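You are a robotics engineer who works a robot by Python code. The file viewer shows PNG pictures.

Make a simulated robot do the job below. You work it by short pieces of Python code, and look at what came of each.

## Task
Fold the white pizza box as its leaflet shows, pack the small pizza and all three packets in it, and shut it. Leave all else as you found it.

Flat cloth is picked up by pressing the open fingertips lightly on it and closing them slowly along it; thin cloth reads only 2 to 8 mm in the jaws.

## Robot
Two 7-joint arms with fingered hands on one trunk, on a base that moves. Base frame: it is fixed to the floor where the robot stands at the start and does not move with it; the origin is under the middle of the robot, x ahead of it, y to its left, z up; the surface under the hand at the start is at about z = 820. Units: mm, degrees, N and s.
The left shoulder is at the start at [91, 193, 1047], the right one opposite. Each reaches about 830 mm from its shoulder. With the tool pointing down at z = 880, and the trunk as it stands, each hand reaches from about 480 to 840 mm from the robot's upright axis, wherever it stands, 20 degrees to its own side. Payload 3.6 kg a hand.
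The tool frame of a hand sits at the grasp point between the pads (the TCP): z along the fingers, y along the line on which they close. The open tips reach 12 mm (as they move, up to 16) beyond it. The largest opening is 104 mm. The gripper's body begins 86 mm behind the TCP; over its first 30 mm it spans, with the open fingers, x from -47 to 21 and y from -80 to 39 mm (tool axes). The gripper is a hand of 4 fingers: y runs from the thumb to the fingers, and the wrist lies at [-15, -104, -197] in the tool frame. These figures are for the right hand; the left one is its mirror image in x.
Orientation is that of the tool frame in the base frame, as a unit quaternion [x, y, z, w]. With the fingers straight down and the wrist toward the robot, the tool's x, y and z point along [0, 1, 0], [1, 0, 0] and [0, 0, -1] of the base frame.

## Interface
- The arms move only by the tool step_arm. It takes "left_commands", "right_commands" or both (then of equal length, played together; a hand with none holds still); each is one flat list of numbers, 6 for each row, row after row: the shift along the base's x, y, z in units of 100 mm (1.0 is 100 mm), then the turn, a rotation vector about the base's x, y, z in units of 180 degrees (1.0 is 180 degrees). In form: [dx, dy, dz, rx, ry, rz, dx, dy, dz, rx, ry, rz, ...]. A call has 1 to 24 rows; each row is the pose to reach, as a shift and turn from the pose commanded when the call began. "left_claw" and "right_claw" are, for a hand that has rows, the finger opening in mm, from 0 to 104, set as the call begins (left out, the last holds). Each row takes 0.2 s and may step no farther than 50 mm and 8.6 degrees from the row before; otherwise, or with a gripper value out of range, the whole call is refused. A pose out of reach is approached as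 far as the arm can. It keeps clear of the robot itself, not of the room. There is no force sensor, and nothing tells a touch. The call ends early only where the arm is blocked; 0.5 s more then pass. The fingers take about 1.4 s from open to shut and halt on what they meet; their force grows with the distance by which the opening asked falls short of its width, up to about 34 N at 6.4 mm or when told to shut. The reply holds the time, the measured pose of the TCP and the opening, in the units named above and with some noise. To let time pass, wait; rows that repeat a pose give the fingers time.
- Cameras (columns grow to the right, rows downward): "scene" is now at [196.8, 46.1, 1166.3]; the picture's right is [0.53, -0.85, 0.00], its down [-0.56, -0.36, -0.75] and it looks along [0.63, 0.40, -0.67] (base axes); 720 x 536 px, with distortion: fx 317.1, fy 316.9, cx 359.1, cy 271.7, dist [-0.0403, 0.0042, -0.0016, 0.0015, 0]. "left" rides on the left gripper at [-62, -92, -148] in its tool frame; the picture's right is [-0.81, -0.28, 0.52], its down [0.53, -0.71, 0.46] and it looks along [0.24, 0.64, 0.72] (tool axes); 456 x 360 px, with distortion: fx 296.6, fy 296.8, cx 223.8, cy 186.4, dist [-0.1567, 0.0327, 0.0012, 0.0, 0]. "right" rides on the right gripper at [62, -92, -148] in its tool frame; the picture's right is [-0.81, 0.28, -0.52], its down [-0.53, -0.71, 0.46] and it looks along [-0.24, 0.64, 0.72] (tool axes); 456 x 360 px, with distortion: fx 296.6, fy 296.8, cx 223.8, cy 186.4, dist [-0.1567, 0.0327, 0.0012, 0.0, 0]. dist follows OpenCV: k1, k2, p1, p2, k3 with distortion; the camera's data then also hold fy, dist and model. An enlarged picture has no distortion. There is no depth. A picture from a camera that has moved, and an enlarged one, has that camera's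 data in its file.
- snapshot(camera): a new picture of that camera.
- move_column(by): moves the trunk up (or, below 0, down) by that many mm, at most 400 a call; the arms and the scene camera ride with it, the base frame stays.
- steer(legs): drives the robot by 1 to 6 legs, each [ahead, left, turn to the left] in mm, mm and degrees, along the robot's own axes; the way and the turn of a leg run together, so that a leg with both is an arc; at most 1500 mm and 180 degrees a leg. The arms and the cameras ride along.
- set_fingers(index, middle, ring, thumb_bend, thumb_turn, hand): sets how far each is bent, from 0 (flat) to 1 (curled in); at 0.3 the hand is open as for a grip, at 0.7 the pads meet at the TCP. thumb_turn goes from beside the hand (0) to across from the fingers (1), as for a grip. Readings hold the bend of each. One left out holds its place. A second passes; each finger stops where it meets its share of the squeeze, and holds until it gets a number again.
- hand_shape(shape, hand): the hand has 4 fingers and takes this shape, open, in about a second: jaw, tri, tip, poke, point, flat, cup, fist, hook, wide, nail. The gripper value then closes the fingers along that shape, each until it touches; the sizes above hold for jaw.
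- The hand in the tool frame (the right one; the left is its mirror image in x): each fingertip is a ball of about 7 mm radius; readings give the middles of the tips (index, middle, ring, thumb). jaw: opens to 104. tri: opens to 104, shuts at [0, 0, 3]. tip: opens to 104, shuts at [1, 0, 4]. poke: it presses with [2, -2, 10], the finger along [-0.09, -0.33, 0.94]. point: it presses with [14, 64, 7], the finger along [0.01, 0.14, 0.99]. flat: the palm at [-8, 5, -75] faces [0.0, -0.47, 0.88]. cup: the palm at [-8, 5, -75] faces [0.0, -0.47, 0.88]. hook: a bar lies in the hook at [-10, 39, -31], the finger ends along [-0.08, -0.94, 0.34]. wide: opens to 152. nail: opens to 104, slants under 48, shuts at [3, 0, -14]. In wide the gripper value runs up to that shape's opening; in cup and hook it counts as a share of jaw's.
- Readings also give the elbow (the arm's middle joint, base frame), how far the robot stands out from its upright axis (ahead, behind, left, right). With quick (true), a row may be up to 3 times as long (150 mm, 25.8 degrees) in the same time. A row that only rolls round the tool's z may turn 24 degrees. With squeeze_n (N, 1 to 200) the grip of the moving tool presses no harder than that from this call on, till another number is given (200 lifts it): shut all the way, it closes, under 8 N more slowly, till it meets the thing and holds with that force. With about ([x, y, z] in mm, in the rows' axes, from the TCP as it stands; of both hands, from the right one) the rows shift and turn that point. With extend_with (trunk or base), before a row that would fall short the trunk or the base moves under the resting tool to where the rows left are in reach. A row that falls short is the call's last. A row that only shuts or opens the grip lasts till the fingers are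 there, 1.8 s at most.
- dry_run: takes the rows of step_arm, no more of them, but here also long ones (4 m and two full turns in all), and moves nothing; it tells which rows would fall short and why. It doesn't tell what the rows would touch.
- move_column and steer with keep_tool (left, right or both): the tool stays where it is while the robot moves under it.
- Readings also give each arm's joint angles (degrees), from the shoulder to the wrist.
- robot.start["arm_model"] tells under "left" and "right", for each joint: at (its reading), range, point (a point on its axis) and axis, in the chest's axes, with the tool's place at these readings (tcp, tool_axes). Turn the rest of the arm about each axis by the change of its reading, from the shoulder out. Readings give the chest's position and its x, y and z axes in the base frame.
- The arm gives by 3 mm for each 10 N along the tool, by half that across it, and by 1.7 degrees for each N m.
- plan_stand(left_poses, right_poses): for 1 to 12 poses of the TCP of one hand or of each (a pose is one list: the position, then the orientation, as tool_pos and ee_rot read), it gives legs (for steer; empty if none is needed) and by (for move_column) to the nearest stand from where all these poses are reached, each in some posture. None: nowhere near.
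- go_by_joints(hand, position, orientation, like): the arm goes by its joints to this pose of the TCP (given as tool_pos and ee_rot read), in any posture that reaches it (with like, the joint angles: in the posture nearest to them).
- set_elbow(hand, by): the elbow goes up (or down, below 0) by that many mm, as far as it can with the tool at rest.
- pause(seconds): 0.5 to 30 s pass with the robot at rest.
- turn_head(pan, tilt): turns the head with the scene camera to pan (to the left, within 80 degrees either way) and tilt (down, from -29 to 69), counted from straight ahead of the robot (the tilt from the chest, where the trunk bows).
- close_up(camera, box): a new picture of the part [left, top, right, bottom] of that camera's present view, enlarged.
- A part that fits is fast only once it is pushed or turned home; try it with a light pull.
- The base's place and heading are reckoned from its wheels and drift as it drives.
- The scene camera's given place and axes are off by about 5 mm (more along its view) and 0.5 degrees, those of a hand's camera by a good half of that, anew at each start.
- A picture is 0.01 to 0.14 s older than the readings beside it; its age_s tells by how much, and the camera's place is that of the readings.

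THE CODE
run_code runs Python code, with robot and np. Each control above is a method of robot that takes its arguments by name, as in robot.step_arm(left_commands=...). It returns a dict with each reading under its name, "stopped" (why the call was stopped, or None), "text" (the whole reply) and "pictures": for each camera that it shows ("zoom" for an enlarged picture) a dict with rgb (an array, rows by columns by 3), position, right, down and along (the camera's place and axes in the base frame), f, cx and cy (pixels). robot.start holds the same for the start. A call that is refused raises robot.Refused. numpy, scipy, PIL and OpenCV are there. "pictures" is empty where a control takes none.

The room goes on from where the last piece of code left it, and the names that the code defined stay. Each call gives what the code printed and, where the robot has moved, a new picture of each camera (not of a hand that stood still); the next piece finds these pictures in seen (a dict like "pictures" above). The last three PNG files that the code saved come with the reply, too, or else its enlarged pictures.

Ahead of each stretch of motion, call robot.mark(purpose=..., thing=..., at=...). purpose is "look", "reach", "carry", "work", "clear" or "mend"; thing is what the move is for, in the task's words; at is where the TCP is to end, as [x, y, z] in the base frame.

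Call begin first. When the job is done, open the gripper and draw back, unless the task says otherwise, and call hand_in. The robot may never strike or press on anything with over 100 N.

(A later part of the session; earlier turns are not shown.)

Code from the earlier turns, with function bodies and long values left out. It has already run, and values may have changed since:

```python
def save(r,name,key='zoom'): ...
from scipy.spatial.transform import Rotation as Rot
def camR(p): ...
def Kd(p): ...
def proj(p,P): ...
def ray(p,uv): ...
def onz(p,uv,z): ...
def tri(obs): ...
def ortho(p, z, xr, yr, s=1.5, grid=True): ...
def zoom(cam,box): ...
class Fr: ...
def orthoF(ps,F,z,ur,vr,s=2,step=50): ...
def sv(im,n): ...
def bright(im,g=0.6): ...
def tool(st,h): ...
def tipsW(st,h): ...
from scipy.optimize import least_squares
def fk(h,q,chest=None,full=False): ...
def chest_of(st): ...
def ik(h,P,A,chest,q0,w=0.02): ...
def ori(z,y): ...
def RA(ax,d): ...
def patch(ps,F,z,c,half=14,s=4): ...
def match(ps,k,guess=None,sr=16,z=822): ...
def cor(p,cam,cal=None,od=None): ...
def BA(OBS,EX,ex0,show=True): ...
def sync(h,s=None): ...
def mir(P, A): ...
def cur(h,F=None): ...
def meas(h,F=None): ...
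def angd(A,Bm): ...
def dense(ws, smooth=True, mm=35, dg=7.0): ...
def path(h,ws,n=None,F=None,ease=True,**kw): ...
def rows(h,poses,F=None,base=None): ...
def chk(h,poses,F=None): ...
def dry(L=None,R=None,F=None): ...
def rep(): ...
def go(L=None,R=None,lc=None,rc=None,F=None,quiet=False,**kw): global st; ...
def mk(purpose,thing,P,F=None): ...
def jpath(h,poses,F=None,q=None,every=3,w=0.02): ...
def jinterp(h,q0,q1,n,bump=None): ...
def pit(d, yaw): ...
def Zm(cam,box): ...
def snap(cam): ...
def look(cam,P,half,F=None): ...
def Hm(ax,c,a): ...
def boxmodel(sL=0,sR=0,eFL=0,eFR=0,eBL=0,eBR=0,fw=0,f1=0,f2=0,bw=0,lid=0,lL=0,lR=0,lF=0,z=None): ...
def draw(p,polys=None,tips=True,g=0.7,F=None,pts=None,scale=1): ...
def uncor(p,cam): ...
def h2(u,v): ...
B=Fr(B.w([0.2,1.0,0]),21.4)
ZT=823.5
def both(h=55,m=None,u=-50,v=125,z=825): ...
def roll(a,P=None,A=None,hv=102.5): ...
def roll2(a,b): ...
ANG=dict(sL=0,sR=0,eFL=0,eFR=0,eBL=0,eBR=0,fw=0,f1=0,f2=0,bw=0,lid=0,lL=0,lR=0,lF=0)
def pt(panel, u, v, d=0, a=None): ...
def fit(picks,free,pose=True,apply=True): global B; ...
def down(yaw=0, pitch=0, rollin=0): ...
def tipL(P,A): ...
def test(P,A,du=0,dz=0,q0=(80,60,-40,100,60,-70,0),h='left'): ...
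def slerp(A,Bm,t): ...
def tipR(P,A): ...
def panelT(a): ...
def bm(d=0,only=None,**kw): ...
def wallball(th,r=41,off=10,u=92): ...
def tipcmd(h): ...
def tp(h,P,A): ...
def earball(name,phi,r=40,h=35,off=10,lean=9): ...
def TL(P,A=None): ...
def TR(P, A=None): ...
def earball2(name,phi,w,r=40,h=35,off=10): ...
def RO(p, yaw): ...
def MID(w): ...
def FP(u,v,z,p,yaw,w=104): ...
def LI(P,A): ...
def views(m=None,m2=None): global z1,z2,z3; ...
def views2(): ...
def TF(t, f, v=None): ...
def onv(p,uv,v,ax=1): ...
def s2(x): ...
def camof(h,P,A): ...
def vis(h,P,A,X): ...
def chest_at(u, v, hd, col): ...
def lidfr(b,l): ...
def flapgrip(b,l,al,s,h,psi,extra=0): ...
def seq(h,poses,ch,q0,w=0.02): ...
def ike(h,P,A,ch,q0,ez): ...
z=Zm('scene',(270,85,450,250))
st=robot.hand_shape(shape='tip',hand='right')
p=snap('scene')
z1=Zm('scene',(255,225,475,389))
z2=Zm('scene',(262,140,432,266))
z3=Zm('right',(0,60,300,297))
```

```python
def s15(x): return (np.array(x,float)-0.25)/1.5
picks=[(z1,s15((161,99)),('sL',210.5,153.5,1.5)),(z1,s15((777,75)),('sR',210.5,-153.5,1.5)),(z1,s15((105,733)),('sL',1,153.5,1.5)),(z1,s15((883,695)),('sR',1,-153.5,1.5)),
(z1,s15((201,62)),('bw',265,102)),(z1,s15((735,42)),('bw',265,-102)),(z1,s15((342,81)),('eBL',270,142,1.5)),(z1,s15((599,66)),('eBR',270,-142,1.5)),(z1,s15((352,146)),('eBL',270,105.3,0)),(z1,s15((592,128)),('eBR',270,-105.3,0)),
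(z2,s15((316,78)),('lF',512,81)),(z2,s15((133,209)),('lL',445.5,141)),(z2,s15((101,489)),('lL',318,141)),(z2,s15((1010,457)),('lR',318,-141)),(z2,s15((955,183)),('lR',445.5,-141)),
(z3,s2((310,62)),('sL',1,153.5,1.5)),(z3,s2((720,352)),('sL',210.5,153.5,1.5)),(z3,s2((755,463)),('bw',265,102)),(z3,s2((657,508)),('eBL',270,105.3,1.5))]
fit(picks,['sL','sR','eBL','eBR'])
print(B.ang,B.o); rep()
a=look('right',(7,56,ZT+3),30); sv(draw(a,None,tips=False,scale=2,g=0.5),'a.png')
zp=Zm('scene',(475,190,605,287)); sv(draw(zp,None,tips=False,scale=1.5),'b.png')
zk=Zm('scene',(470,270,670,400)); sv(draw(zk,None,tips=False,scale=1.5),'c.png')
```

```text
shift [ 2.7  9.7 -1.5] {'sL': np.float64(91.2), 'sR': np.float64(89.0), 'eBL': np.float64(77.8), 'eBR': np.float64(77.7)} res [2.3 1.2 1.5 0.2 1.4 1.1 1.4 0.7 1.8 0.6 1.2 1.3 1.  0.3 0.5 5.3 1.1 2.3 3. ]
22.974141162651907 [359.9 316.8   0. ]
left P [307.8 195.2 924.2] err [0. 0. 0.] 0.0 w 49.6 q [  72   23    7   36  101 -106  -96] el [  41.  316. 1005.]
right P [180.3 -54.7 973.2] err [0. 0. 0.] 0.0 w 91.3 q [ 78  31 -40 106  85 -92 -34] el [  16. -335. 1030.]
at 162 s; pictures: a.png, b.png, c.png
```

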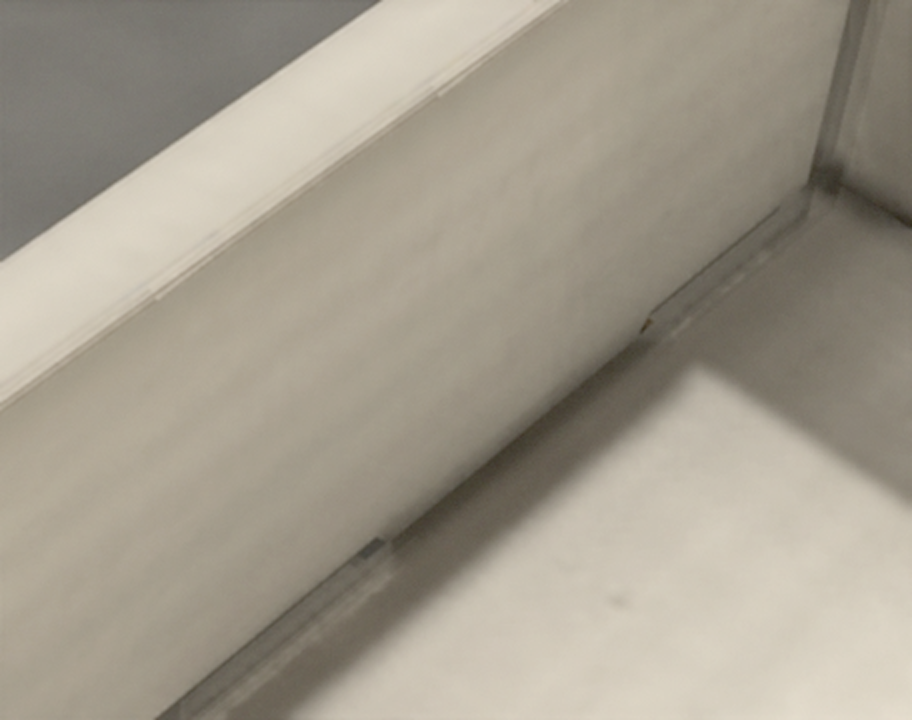

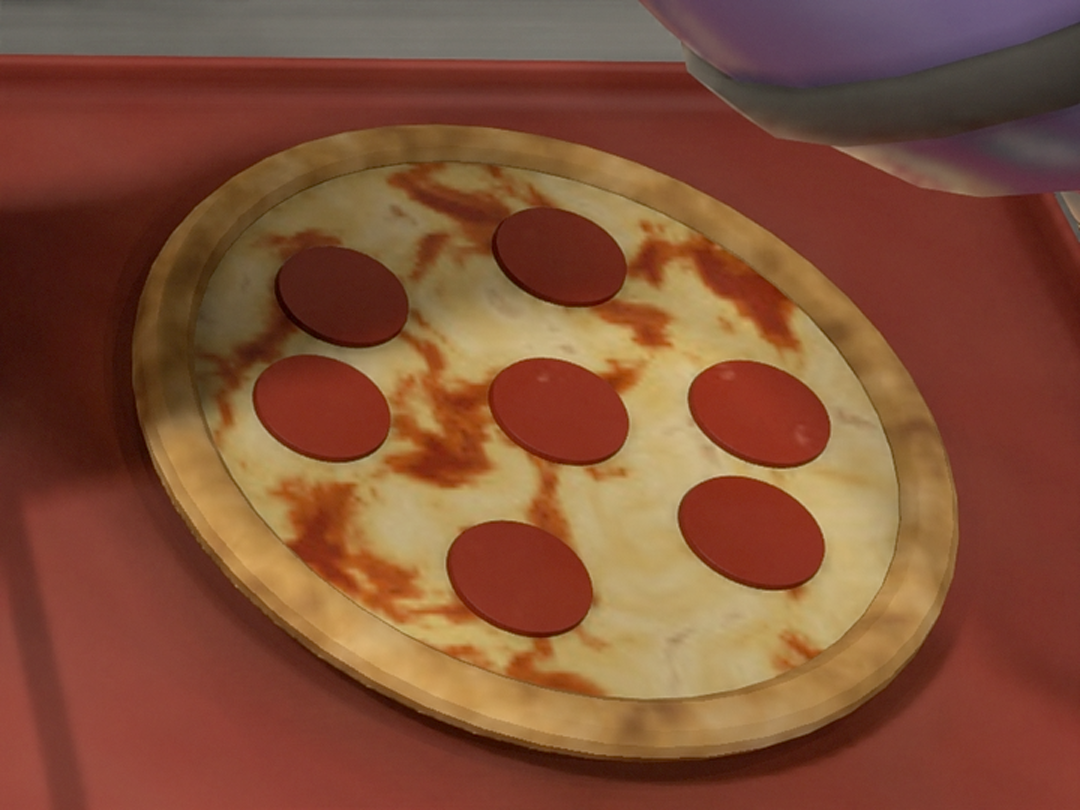

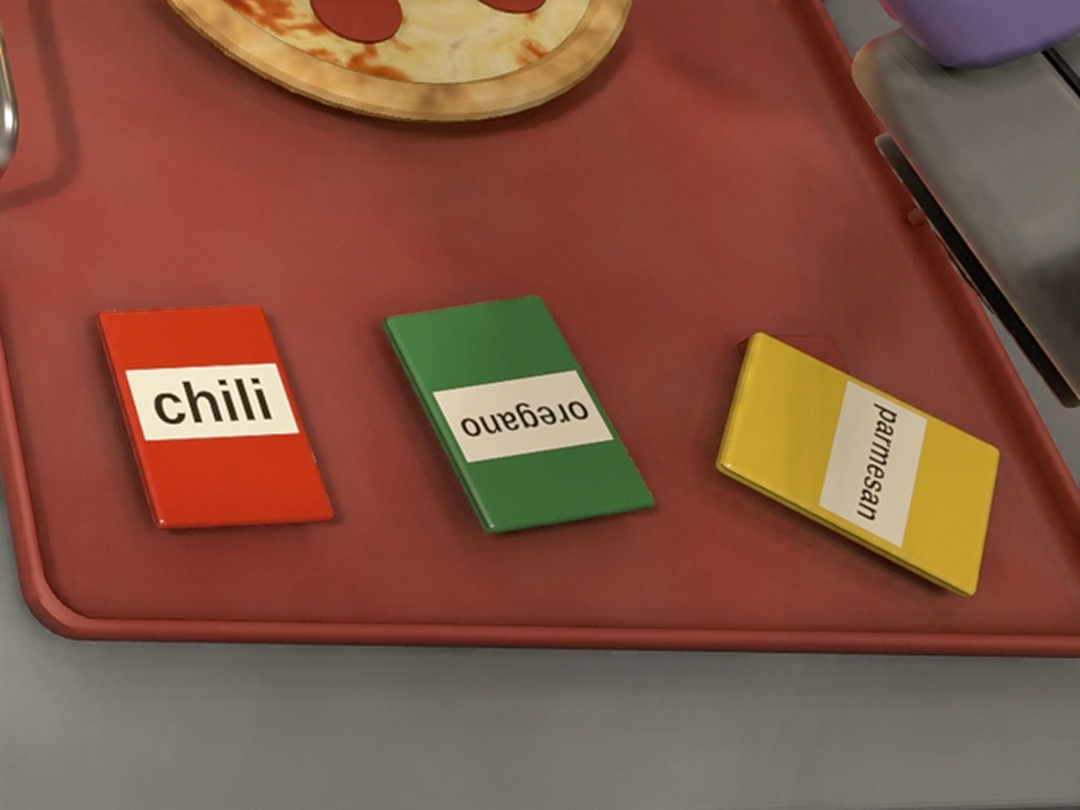

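```python
AW=mir((0,0,0),down(90,0))[1]
tgt=((178,102,ZT+39),AW)
R=path('right',[((178,85,ZT+105),AW),((178,102,ZT+68),AW),tgt])
r=robot.dry_run(right_commands=rows('right',R)); print(r['text'][:200])
if 'short' not in r['text']:
    mk('reach','left side wall of the box',tgt[0])
    go(None,R,rc=34)
    print(np.array([B.l(t) for t in tipsW(st,'right')]).round(1)-[0,0,ZT])
    a=look('scene',(180,100,ZT+40),90); sv(draw(a,bm(only=['sL','eBL']),scale=1.5),'a.png')
```

```text
every row is in reach
right fingertips at the last pose, as now bent (base frame): [[462.0, 533.0, 861.0], [494.0, 480.0, 910.0], [510.0, 483.0, 919.0], [508.0, 425.0, 862.0]]
left P [307.9 195.2 924.2] err [ 0.1 -0.   0. ] 0.0 w 49.6 q [  72   23    7   36  101 -106  -96] el [  41.  316. 1005.]
right P [178.8 102.4 861.5] err [ 0.8  0.4 -1. ] 0.2 w 33.6 q [ 73  11 -56  92  65 -77 -31] el [  30. -228.  986.]
[[179.  126.4  33.6]
 [187.8  98.5  85.4]
 [203.4  94.9  92.6]
 [178.5  76.2  35.1]]
at 166 s; pictures: scene, right, a.png
```

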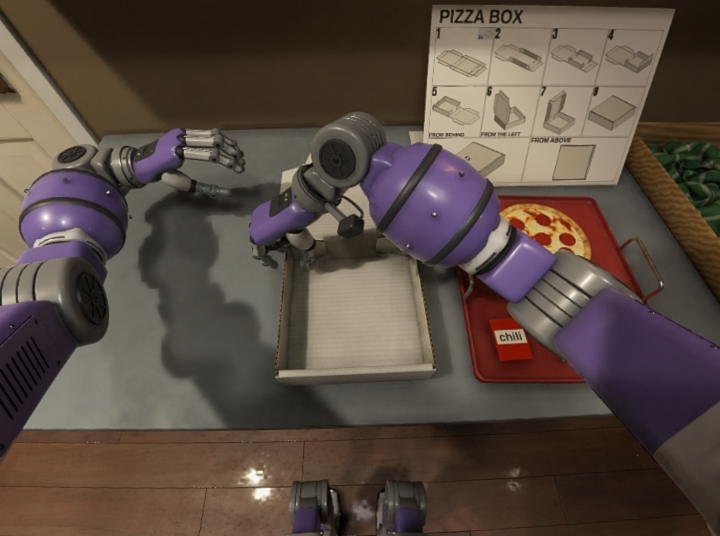

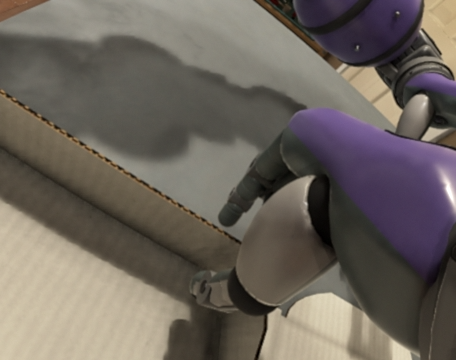

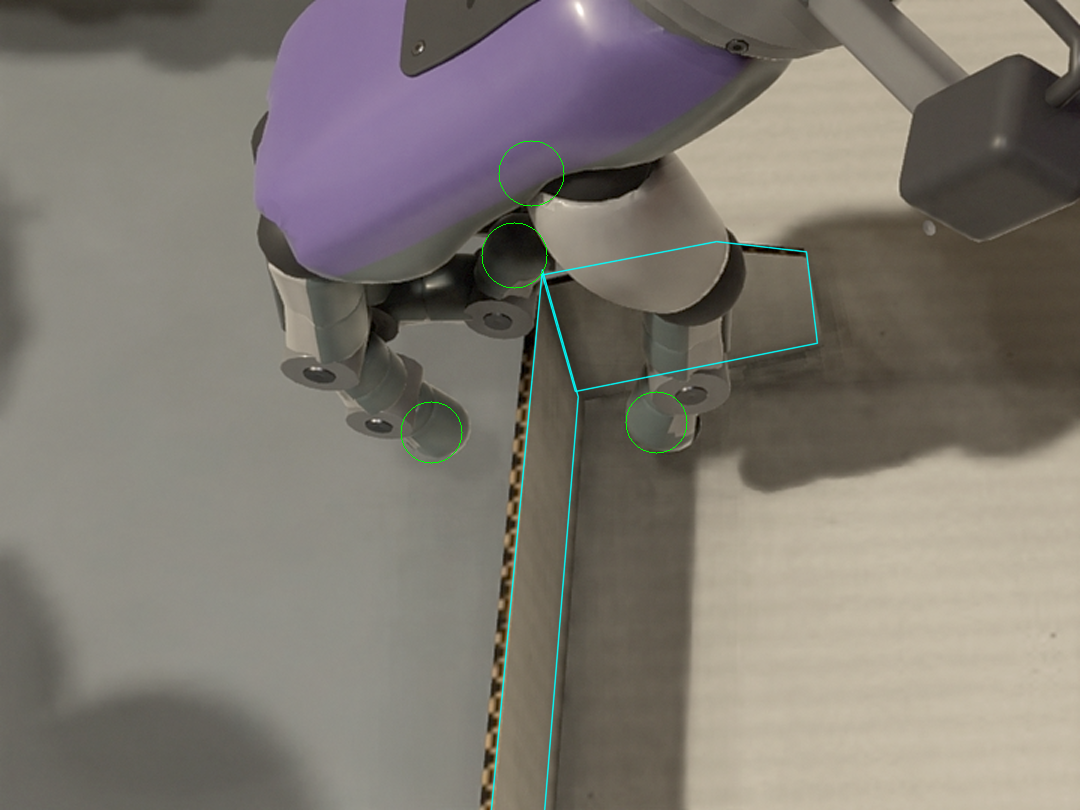

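```python
P0,A0=cur('right'); P0=P0+[0,1.5,0]
def roll(P,A,deg,piv=(0,-122,ZT-3)):
    Rr=RA([1,0,0],deg); piv=np.array(piv,float); return piv+Rr@(np.array(P,float)-piv),Rr@A
R=[]
for k,dg in enumerate((1.5,4,7,10,12.5,14)):
    P,A=roll(P0,A0,dg); R.append((P+[0,8*dg/14,0],A))
mk('work','box, tip it to free the lid',R[-1][0])
go(None,[(P0,A0)],rc=0,squeeze_n=12)
print(st['right_fingertips'])
go(None,R)
p=snap('scene'); sv(draw(p,None,scale=1.5),'a.png')
a=look('right',(320,125,ZT+55),70); sv(draw(a,None,scale=2),'b.png')
```

```text
left P [307.8 195.2 924.2] err [0. 0. 0.] 0.0 w 49.6 q [  72   23    7   36  101 -106  -96] el [  41.  316. 1005.]
right P [180.1 103.7 862.8] err [2.1 0.2 0.3] 0.3 w 20.1 q [ 73  11 -56  92  65 -77 -31] el [  28. -227.  982.]
[[-0.1, 17.4, 3.9], [-9.0, -3.8, -47.4], [-24.6, -7.5, -54.6], [0.2, -17.8, 3.1]]
left P [307.8 195.2 924.2] err [0. 0. 0.] 0.0 w 49.6 q [  72   23    7   36  101 -106  -96] el [  41.  316. 1005.]
right P [178.7  93.8 916. ] err [ 0.7 -0.9  0.2] 0.4 w 0.0 q [ 70  16 -47 100  74 -74 -35] el [  16. -259.  980.]
at 168 s; pictures: scene, right, a.png, b.png
```

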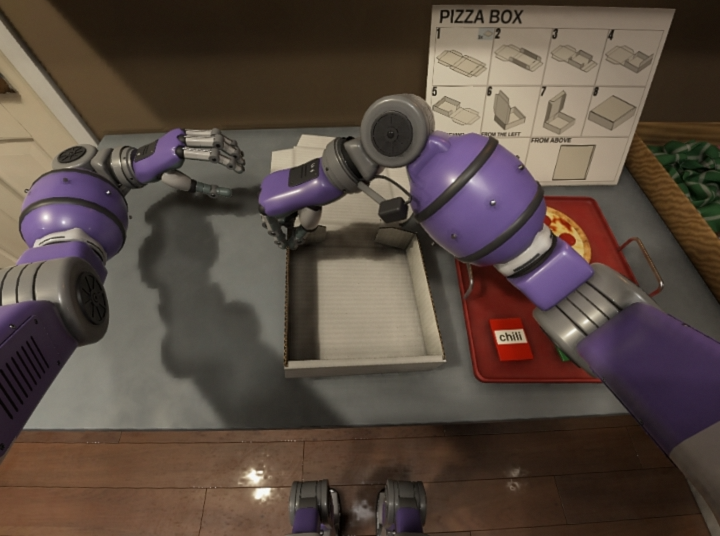

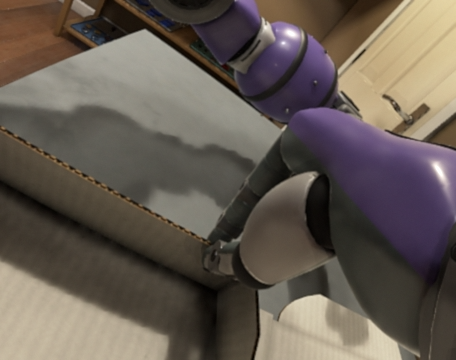

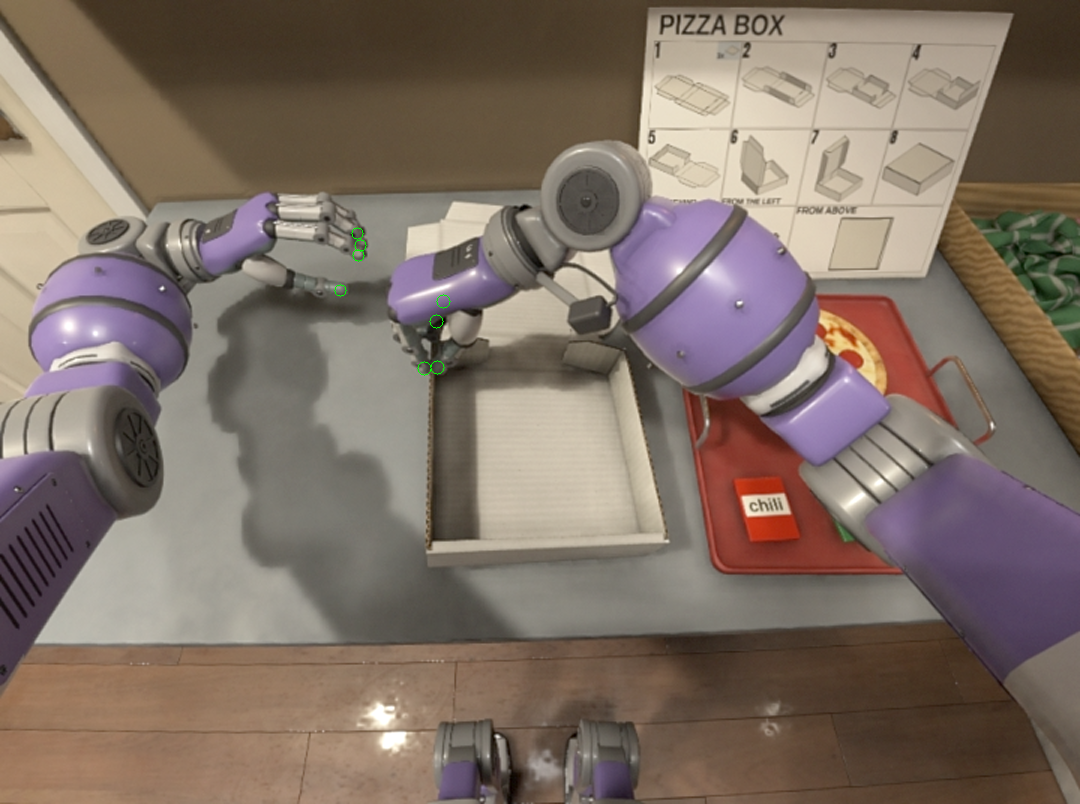

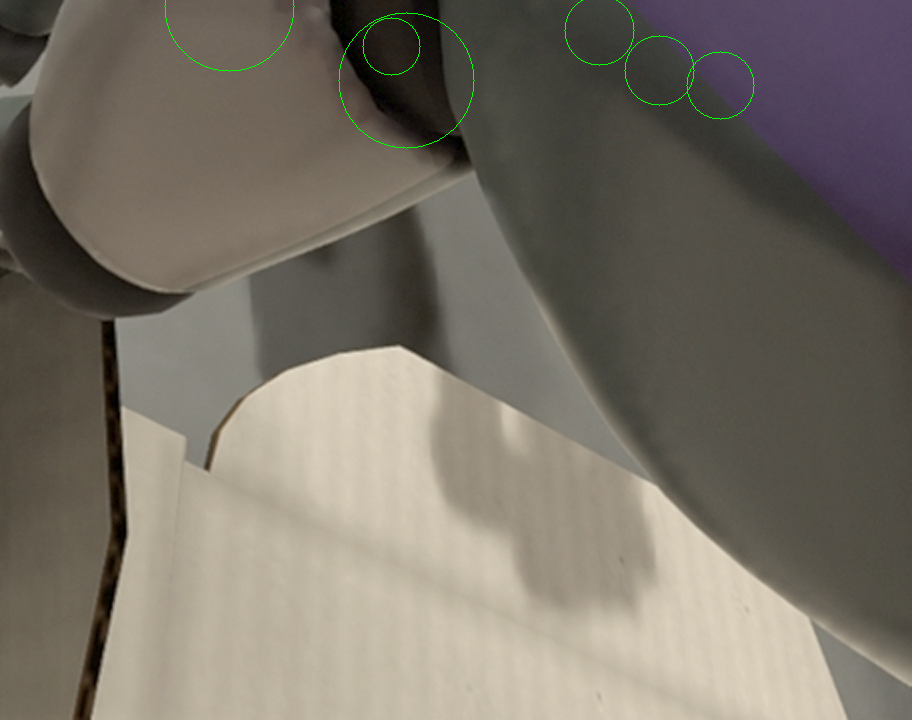

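```python
z3=a
z1=Zm('scene',(255,120,475,284)); sv(draw(z1,None,tips=False,scale=1.5),'a.png')
z2=Zm('scene',(265,240,465,389)); sv(draw(z2,None,tips=False,scale=1.5),'b.png')
```

```text
at 168 s; pictures: a.png, b.png
```

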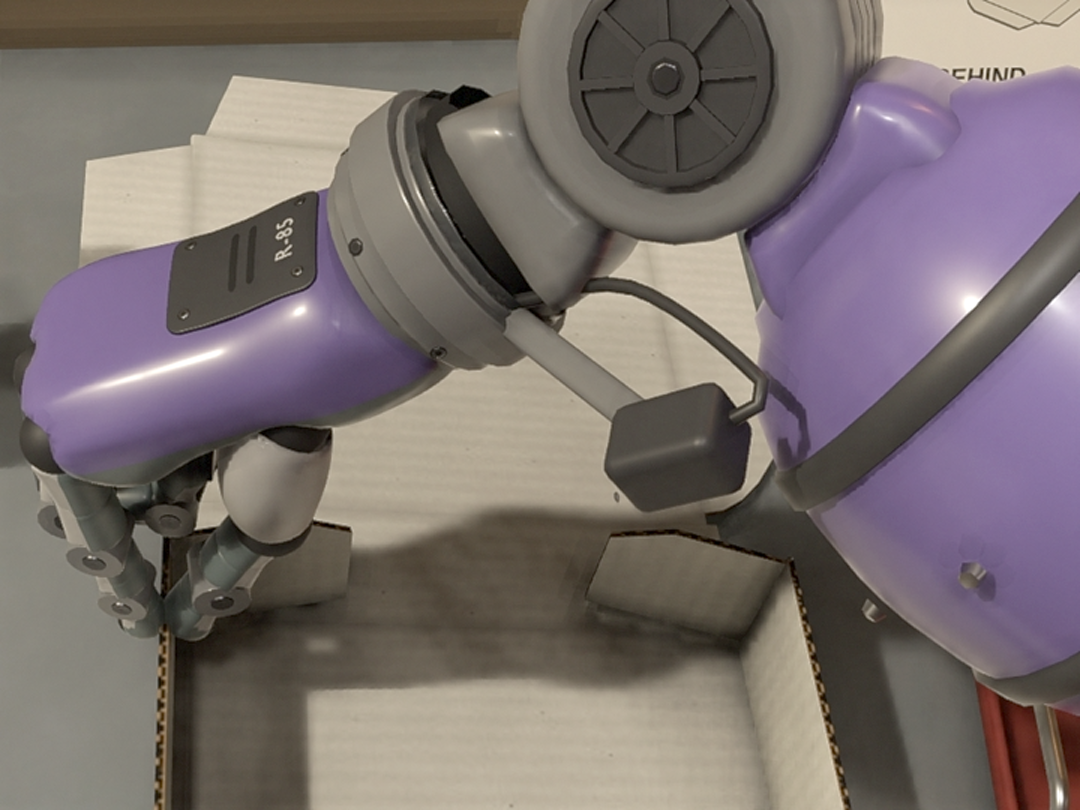

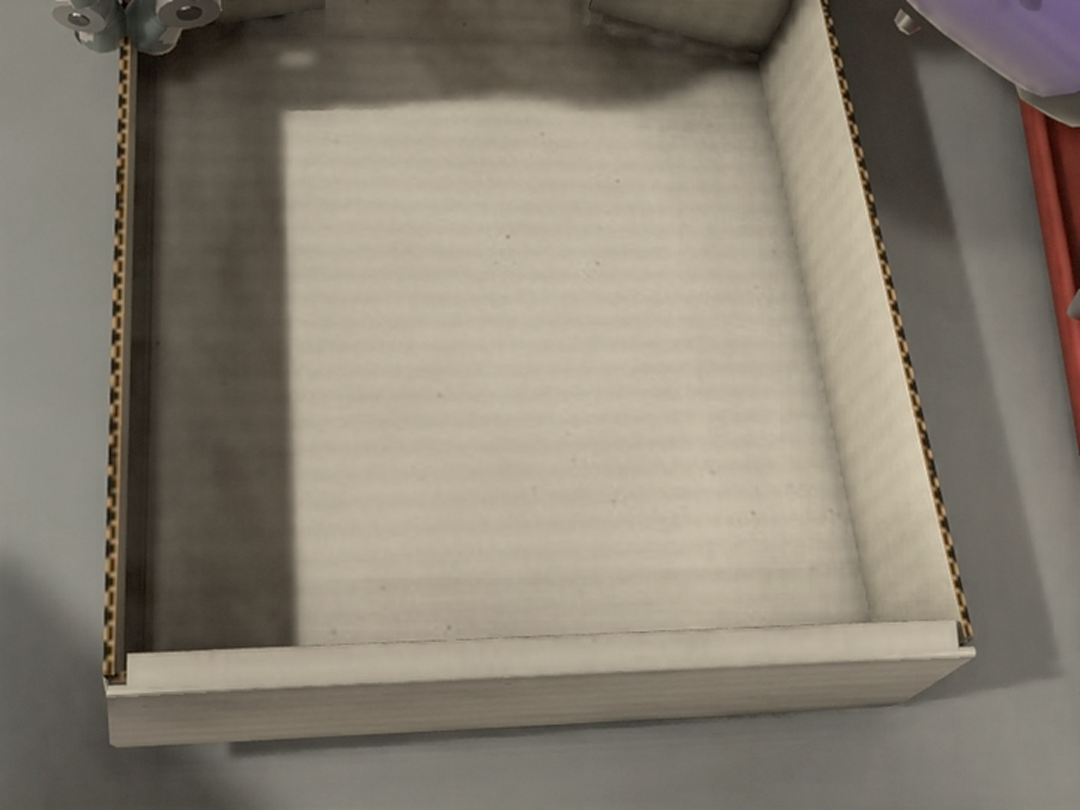

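```python
X6=np.zeros(6); C6=np.array([106,0,ZT])
def T6(P,x=None):
    x=X6 if x is None else x
    return C6+x[:3]+(np.array(P,float)-C6)@Rot.from_euler('xyz',x[3:],degrees=True).as_matrix().T
def R6(x=None): return Rot.from_euler('xyz',(X6 if x is None else x)[3:],degrees=True).as_matrix()
def fit6(picks,free,apply=True,wa=0.02):
    global X6
    def f(x):
        a=dict(ANG); a.update(zip(free,x[6:])); r=[]
        for p,uv,m in picks:
            W=B.w(T6(pt(*m,a=a) if len(m)==4 else pt(*m,0,a=a),x[:6])); r+=list((proj(p,W)[0]-uv)/p['f']*np.linalg.norm(W-p['position']))
        return np.r_[r,(x[:6]-X6)*0.005,(x[6:]-[ANG[k] for k in free])*wa]
    s=least_squares(f,np.r_[X6,[ANG[k] for k in free]])
    print('X6',s.x[:6].round(1),{k:round(v,1) for k,v in zip(free,s.x[6:])},'res',np.linalg.norm(s.fun[:2*len(picks)].reshape(-1,2),axis=1).round(1))
    if apply: X6=s.x[:6]; ANG.update(zip(free,s.x[6:]))
def bm6(**kw): return {k:T6(v) for k,v in bm(**kw).items()}
picks=[(z1,s15((233,76)),('lF',512,81)),(z1,s15((86,161)),('lL',445.5,141)),(z1,s15((191,135)),('lid',469,98.3)),(z1,s15((791,559)),('sR',210.5,-153.5,1.5)),(z1,s15((351,528)),('eBL',270,142,1.5)),(z1,s15((611,534)),('eBR',270,-142,1.5)),(z1,s15((586,597)),('eBR',270,-105.3,0)),
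(z2,s15((109,675)),('sL',1,153.5,1.5)),(z2,s15((968,637)),('sR',1,-153.5,1.5)),(z2,s15((110,745)),('fw',0,103.5,3)),(z2,s15((908,703)),('fw',0,-103.5,3)),
(z3,s2((400,346)),('lL',318,141)),(z3,s2((186,437)),('bw',265,102)),(z3,s2((209,470)),('lL',270,98.3))]
fit6(picks,['bw','lid','eBL','eBR'],wa=0.1)
for m in[('lL',335,120,1.5),('lL',318,141,1.5),('lL',335,98,1.5),('floor',213,102,3),('floor',213,-102,3),('floor',0,-102,3),('lR',445,-141,3),('eBL',270,105),('eBR',270,-105)]: print(m,(T6(pt(*m))-[0,0,ZT]).round(1))
print(np.array([B.l(t) for t in tipsW(st,'right')]).round(1)-[0,0,ZT])
```

```text
X6 [ 7.2 -4.1 19.2 10.  -1.3  2.9] {'bw': np.float64(7.0), 'lid': np.float64(-8.9), 'eBL': np.float64(76.8), 'eBR': np.float64(75.9)} res [0.8 0.8 1.3 1.2 0.1 0.7 0.8 0.8 1.6 0.8 3.3 1.9 0.8 1.2]
('lL', 335, 120, 1.5) [335.  124.9  47.8]
('lL', 318, 141, 1.5) [316.9 144.6  51.6]
('lL', 335, 98, 1.5) [336.2 103.3  44. ]
('floor', 213, 102, 3) [214.7 102.1  36.4]
('floor', 213, -102, 3) [225.6 -98.5   0.9]
('floor', 0, -102, 3) [  12.9 -109.2   -4. ]
('lR', 445, -141, 3) [ 458.7 -125.3   -0.2]
('eBL', 270, 105) [228.4  45.3  30.6]
('eBR', 270, -105) [234.1 -42.7  17.3]
[[177.   98.5  89.6]
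 [187.   77.6 144.3]
 [203.   71.7 152.9]
 [178.6  86.5  87.4]]
at 168 s; pictures: none, as the robot has not moved
```

```python
P,A=flapgrip(0,0,0,70,22,6,25)
AG=R6()@A; PG=np.array([335,125,ZT+49])-AG@[0,0,3.5]
print(PG,AG.round(2))
L=path('left',[(PG+[-8,48,16],AG),(PG+[0,18,2],AG),(PG,AG)],n=5)
r=robot.dry_run(left_commands=rows('left',L)); print(r['text'][:300]); jpath('left',L,every=1)
```

```text
[334.4 127.8 874.5] [[ 1.   0.   0.2]
 [ 0.1 -0.6 -0.8]
 [ 0.1  0.8 -0.6]]
every row is in reach
left fingertips at the last pose, as now bent (base frame): [[621.0, 542.0, 899.0], [636.0, 551.0, 900.0], [649.0, 560.0, 904.0], [611.0, 580.0, 846.0]]
0 [  75.   22.    6.   29.  100. -104. -103.] 0.0 0.0 [  47.  311. 1014.]
1 [  76.   21.    5.   23.   99. -103. -108.] 0.0 0.0 [  54.  305. 1021.]
2 [  82.   20.    3.   12.   97. -101. -116.] 0.3 0.1 [  70.  297. 1042.]
3 [  82.   18.    3.   11.   97.  -99. -117.] 0.4 0.1 [  73.  287. 1039.]
4 [  86.   16.    2.    3.   95.  -99. -121.] 0.5 0.2 [  84.  278. 1057.]
at 168 s; pictures: scene
```

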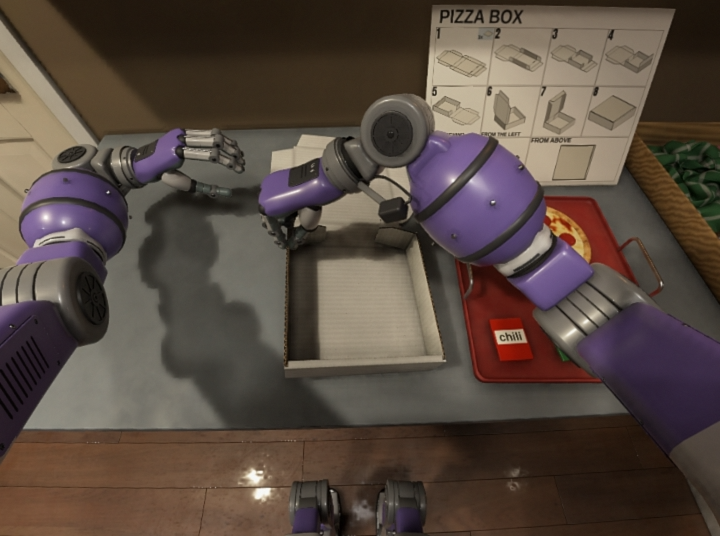

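```python
P,A=flapgrip(0,0,0,60,22,9,25)
AG=R6()@A; PG=np.array([326,124,ZT+49])-AG@[0,0,3.5]
L=path('left',[(PG+[-6,48,16],AG),(PG+[0,18,2],AG),(PG,AG)],n=5)
r=robot.dry_run(left_commands=rows('left',L)); print(r['text'][:30]); jpath('left',L,every=4)
mk('reach',"lid's left flap",PG)
go(L,None,lc=42,squeeze_n=200)
print(np.array([B.l(t) for t in tipsW(st,'left')]).round(1)-[0,0,ZT]); print(np.array([B.l(t) for t in tipsW(st,'right')]).round(1)-[0,0,ZT])
a=look('right',(320,125,ZT+55),70); sv(draw(a,bm6(only=['lL']),scale=2),'b.png')
a=look('scene',(320,125,ZT+55),110); sv(draw(a,bm6(only=['lL']),scale=1.5),'a.png')
```

```text
every row is in reach
left fin
0 [  71.   22.    7.   36.  101. -103. -100.] 0.0 0.0 [ 35. 311. 999.]
4 [  66.   15.    7.   40.   99.  -94. -105.] 0.0 0.0 [ 26. 277. 972.]
left P [323.3 126.2 874.6] err [-1.9 -0.6  0.1] 0.3 w 42.8 q [  66   15    8   40   98  -94 -105] el [ 26. 278. 973.]
right P [178.6  93.9 915.8] err [ 0.6 -0.7 -0. ] 0.3 w 0.0 q [ 70  16 -47 100  74 -74 -34] el [  15. -257.  976.]
[[318.7 105.6  70.7]
 [335.  109.7  73.6]
 [349.9 113.8  77.2]
 [323.7 140.4  24.9]]
[[176.9  98.6  89.4]
 [187.5  78.3 148.3]
 [204.   74.4 155.8]
 [178.5  86.7  87.2]]
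at 170 s; pictures: scene, left, b.png, a.png
```

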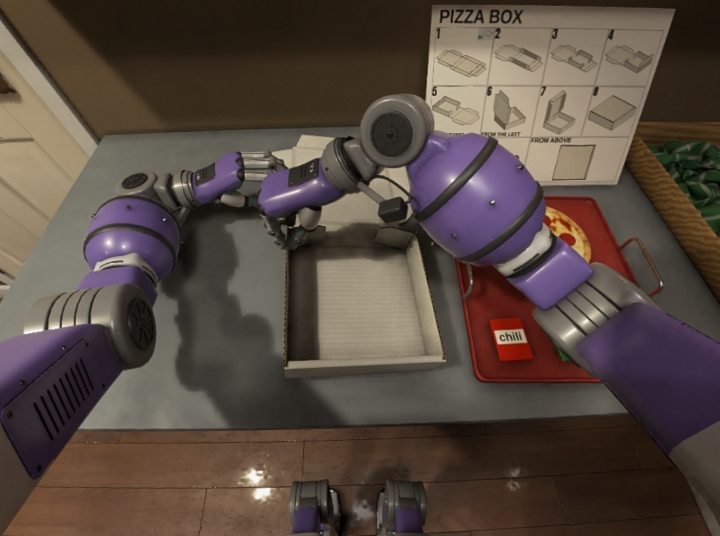

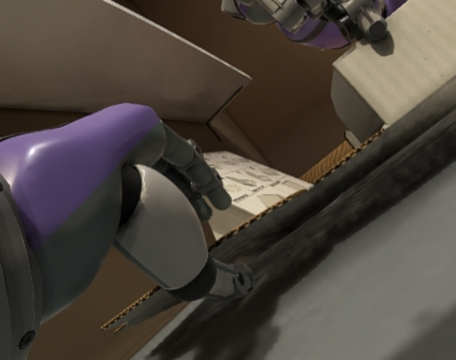

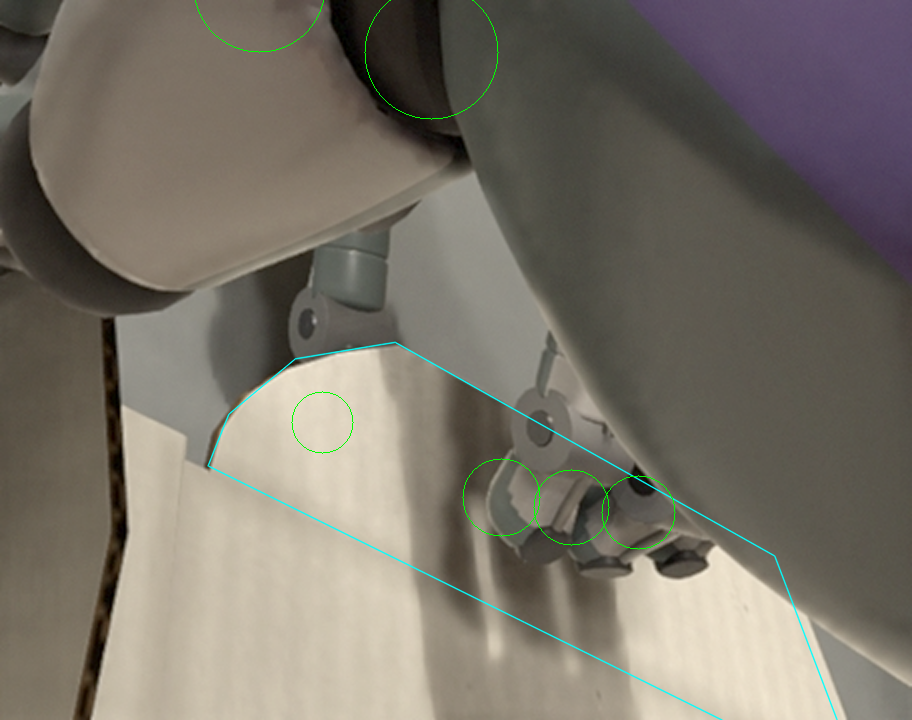

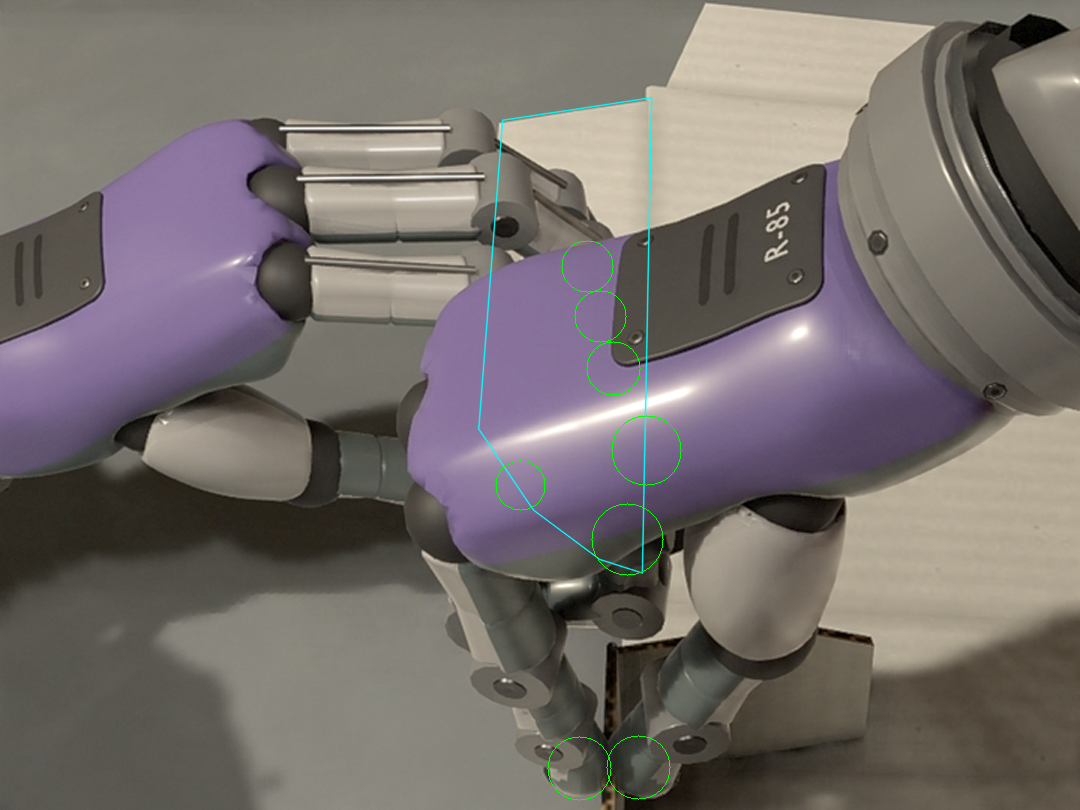

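```python
PG,AG=cur('left')
mk('reach',"lid's left flap",PG+[1,0,3])
go([(PG+[0.5,0,1],AG),(PG+[1,0,2],AG),(PG+[1,0,3],AG),(PG+[1,0,3],AG),(PG+[1,0,3],AG)],None,lc=0)
print(st['left_fingertips'],st['left_bend'])
print(np.array([B.l(t) for t in tipsW(st,'left')]).round(1)-[0,0,ZT]); print(np.array([B.l(t) for t in tipsW(st,'right')]).round(1)-[0,0,ZT])
a=look('right',(320,125,ZT+55),70); sv(draw(a,bm6(only=['lL']),scale=2),'b.png')
a=look('left',(320,125,ZT+50),60); sv(draw(a,bm6(only=['lL']),scale=2),'a.png')
```

```text
left P [325.6 125.7 877.1] err [-0.6 -1.1 -0.4] 0.3 w 15.4 q [  66   15    8   41   98  -94 -104] el [ 25. 277. 973.]
right P [178.6  93.9 916. ] err [ 0.6 -0.7  0.2] 0.3 w 0.0 q [ 70  16 -47 100  74 -74 -34] el [  15. -257.  976.]
[[-5.8, 12.6, 3.7], [10.0, 12.7, 4.6], [27.0, 6.9, 1.0], [-0.4, -17.4, 3.0]] [0.66, 0.65, 0.7, 0.63, 1.0]
[[320.9 114.5  61.2]
 [336.5 116.5  62.5]
 [352.4 125.7  61.6]
 [325.7 133.2  37.6]]
[[176.9  98.6  89.6]
 [187.5  78.3 148.5]
 [204.   74.4 156. ]
 [178.5  86.7  87.4]]
at 172 s; pictures: scene, left, b.png, a.png
```

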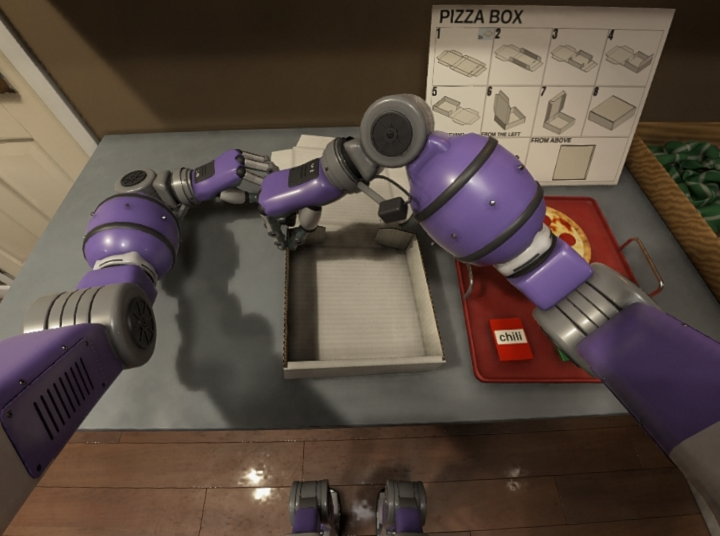

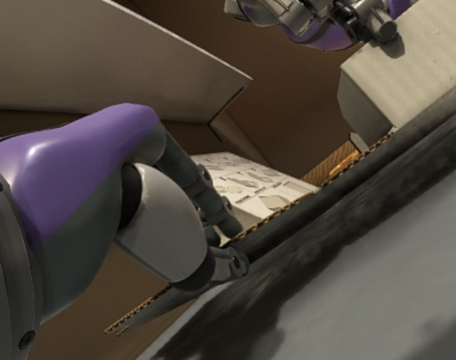

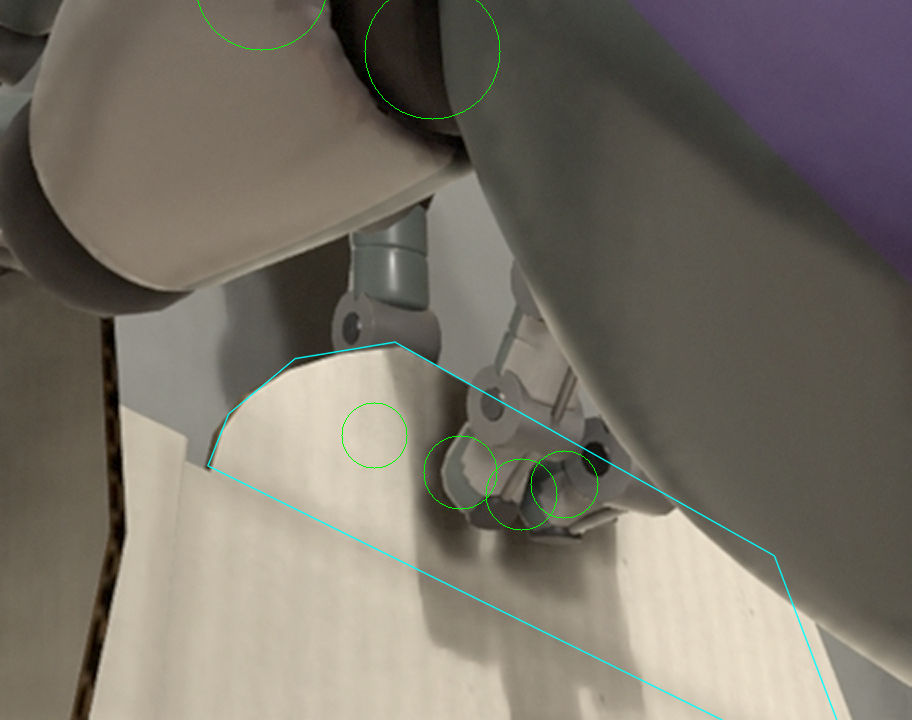

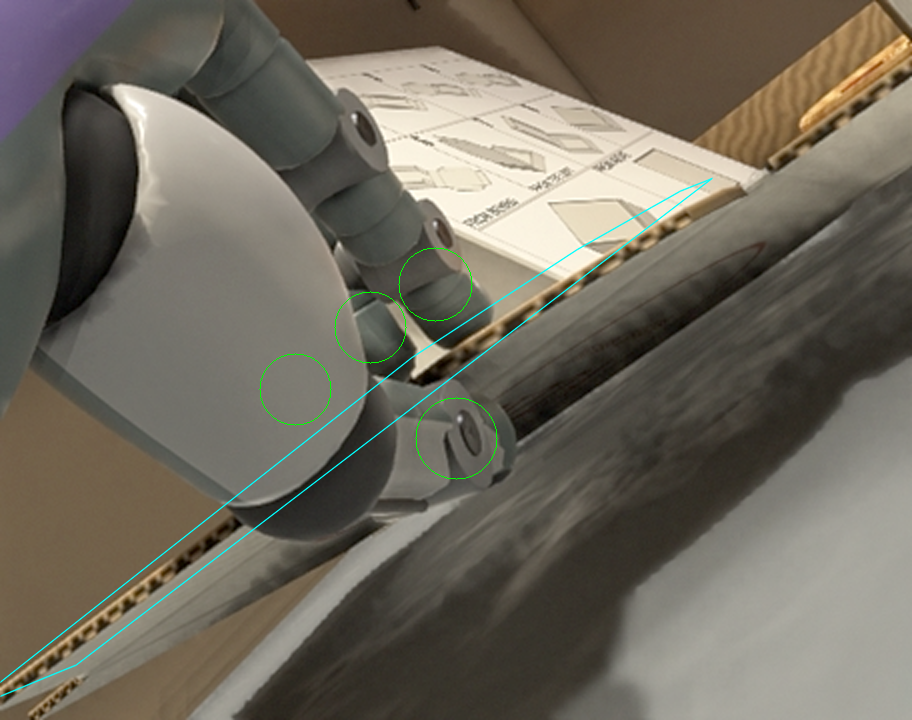

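```python
r=robot.snapshot(camera='left'); print(r.keys())
if 'left_fingertips' not in r:
    r=robot.pause(seconds=0.5)
st=r
print(st['left_fingertips'],st['left_bend'],st['left_grip_width'])
print(np.array([B.l(t) for t in tipsW(st,'left')]).round(1)-[0,0,ZT]); print(np.array([B.l(t) for t in tipsW(st,'right')]).round(1)-[0,0,ZT])
z3=look('right',(300,125,ZT+55),80); sv(draw(z3,bm6(only=['lL']),scale=2),'b.png')
z4=look('left',(320,125,ZT+50),90); sv(draw(z4,bm6(only=['lL','sL','bw']),scale=2),'a.png')
z1=Zm('scene',(225,120,505,389)); sv(draw(z1,bm6(),scale=1.5),'c.png')
```

```text
dict_keys(['stopped', 'text', 'taken', 'pictures'])
[[-4.3, 0.6, 2.8], [11.2, 1.0, 2.1], [27.0, -0.4, 0.3], [0.4, -12.1, 1.9]] [0.71, 0.72, 0.72, 0.65, 1.0] 2.4
[[321.8 122.2  52.2]
 [336.9 125.3  54.6]
 [352.  130.3  56.1]
 [326.1 131.   42.7]]
[[175.   99.9  88.9]
 [187.5  78.5 148.6]
 [204.   74.5 156.1]
 [178.5  88.2  88.6]]
at 173 s; pictures: scene, left, b.png, a.png, c.png
```

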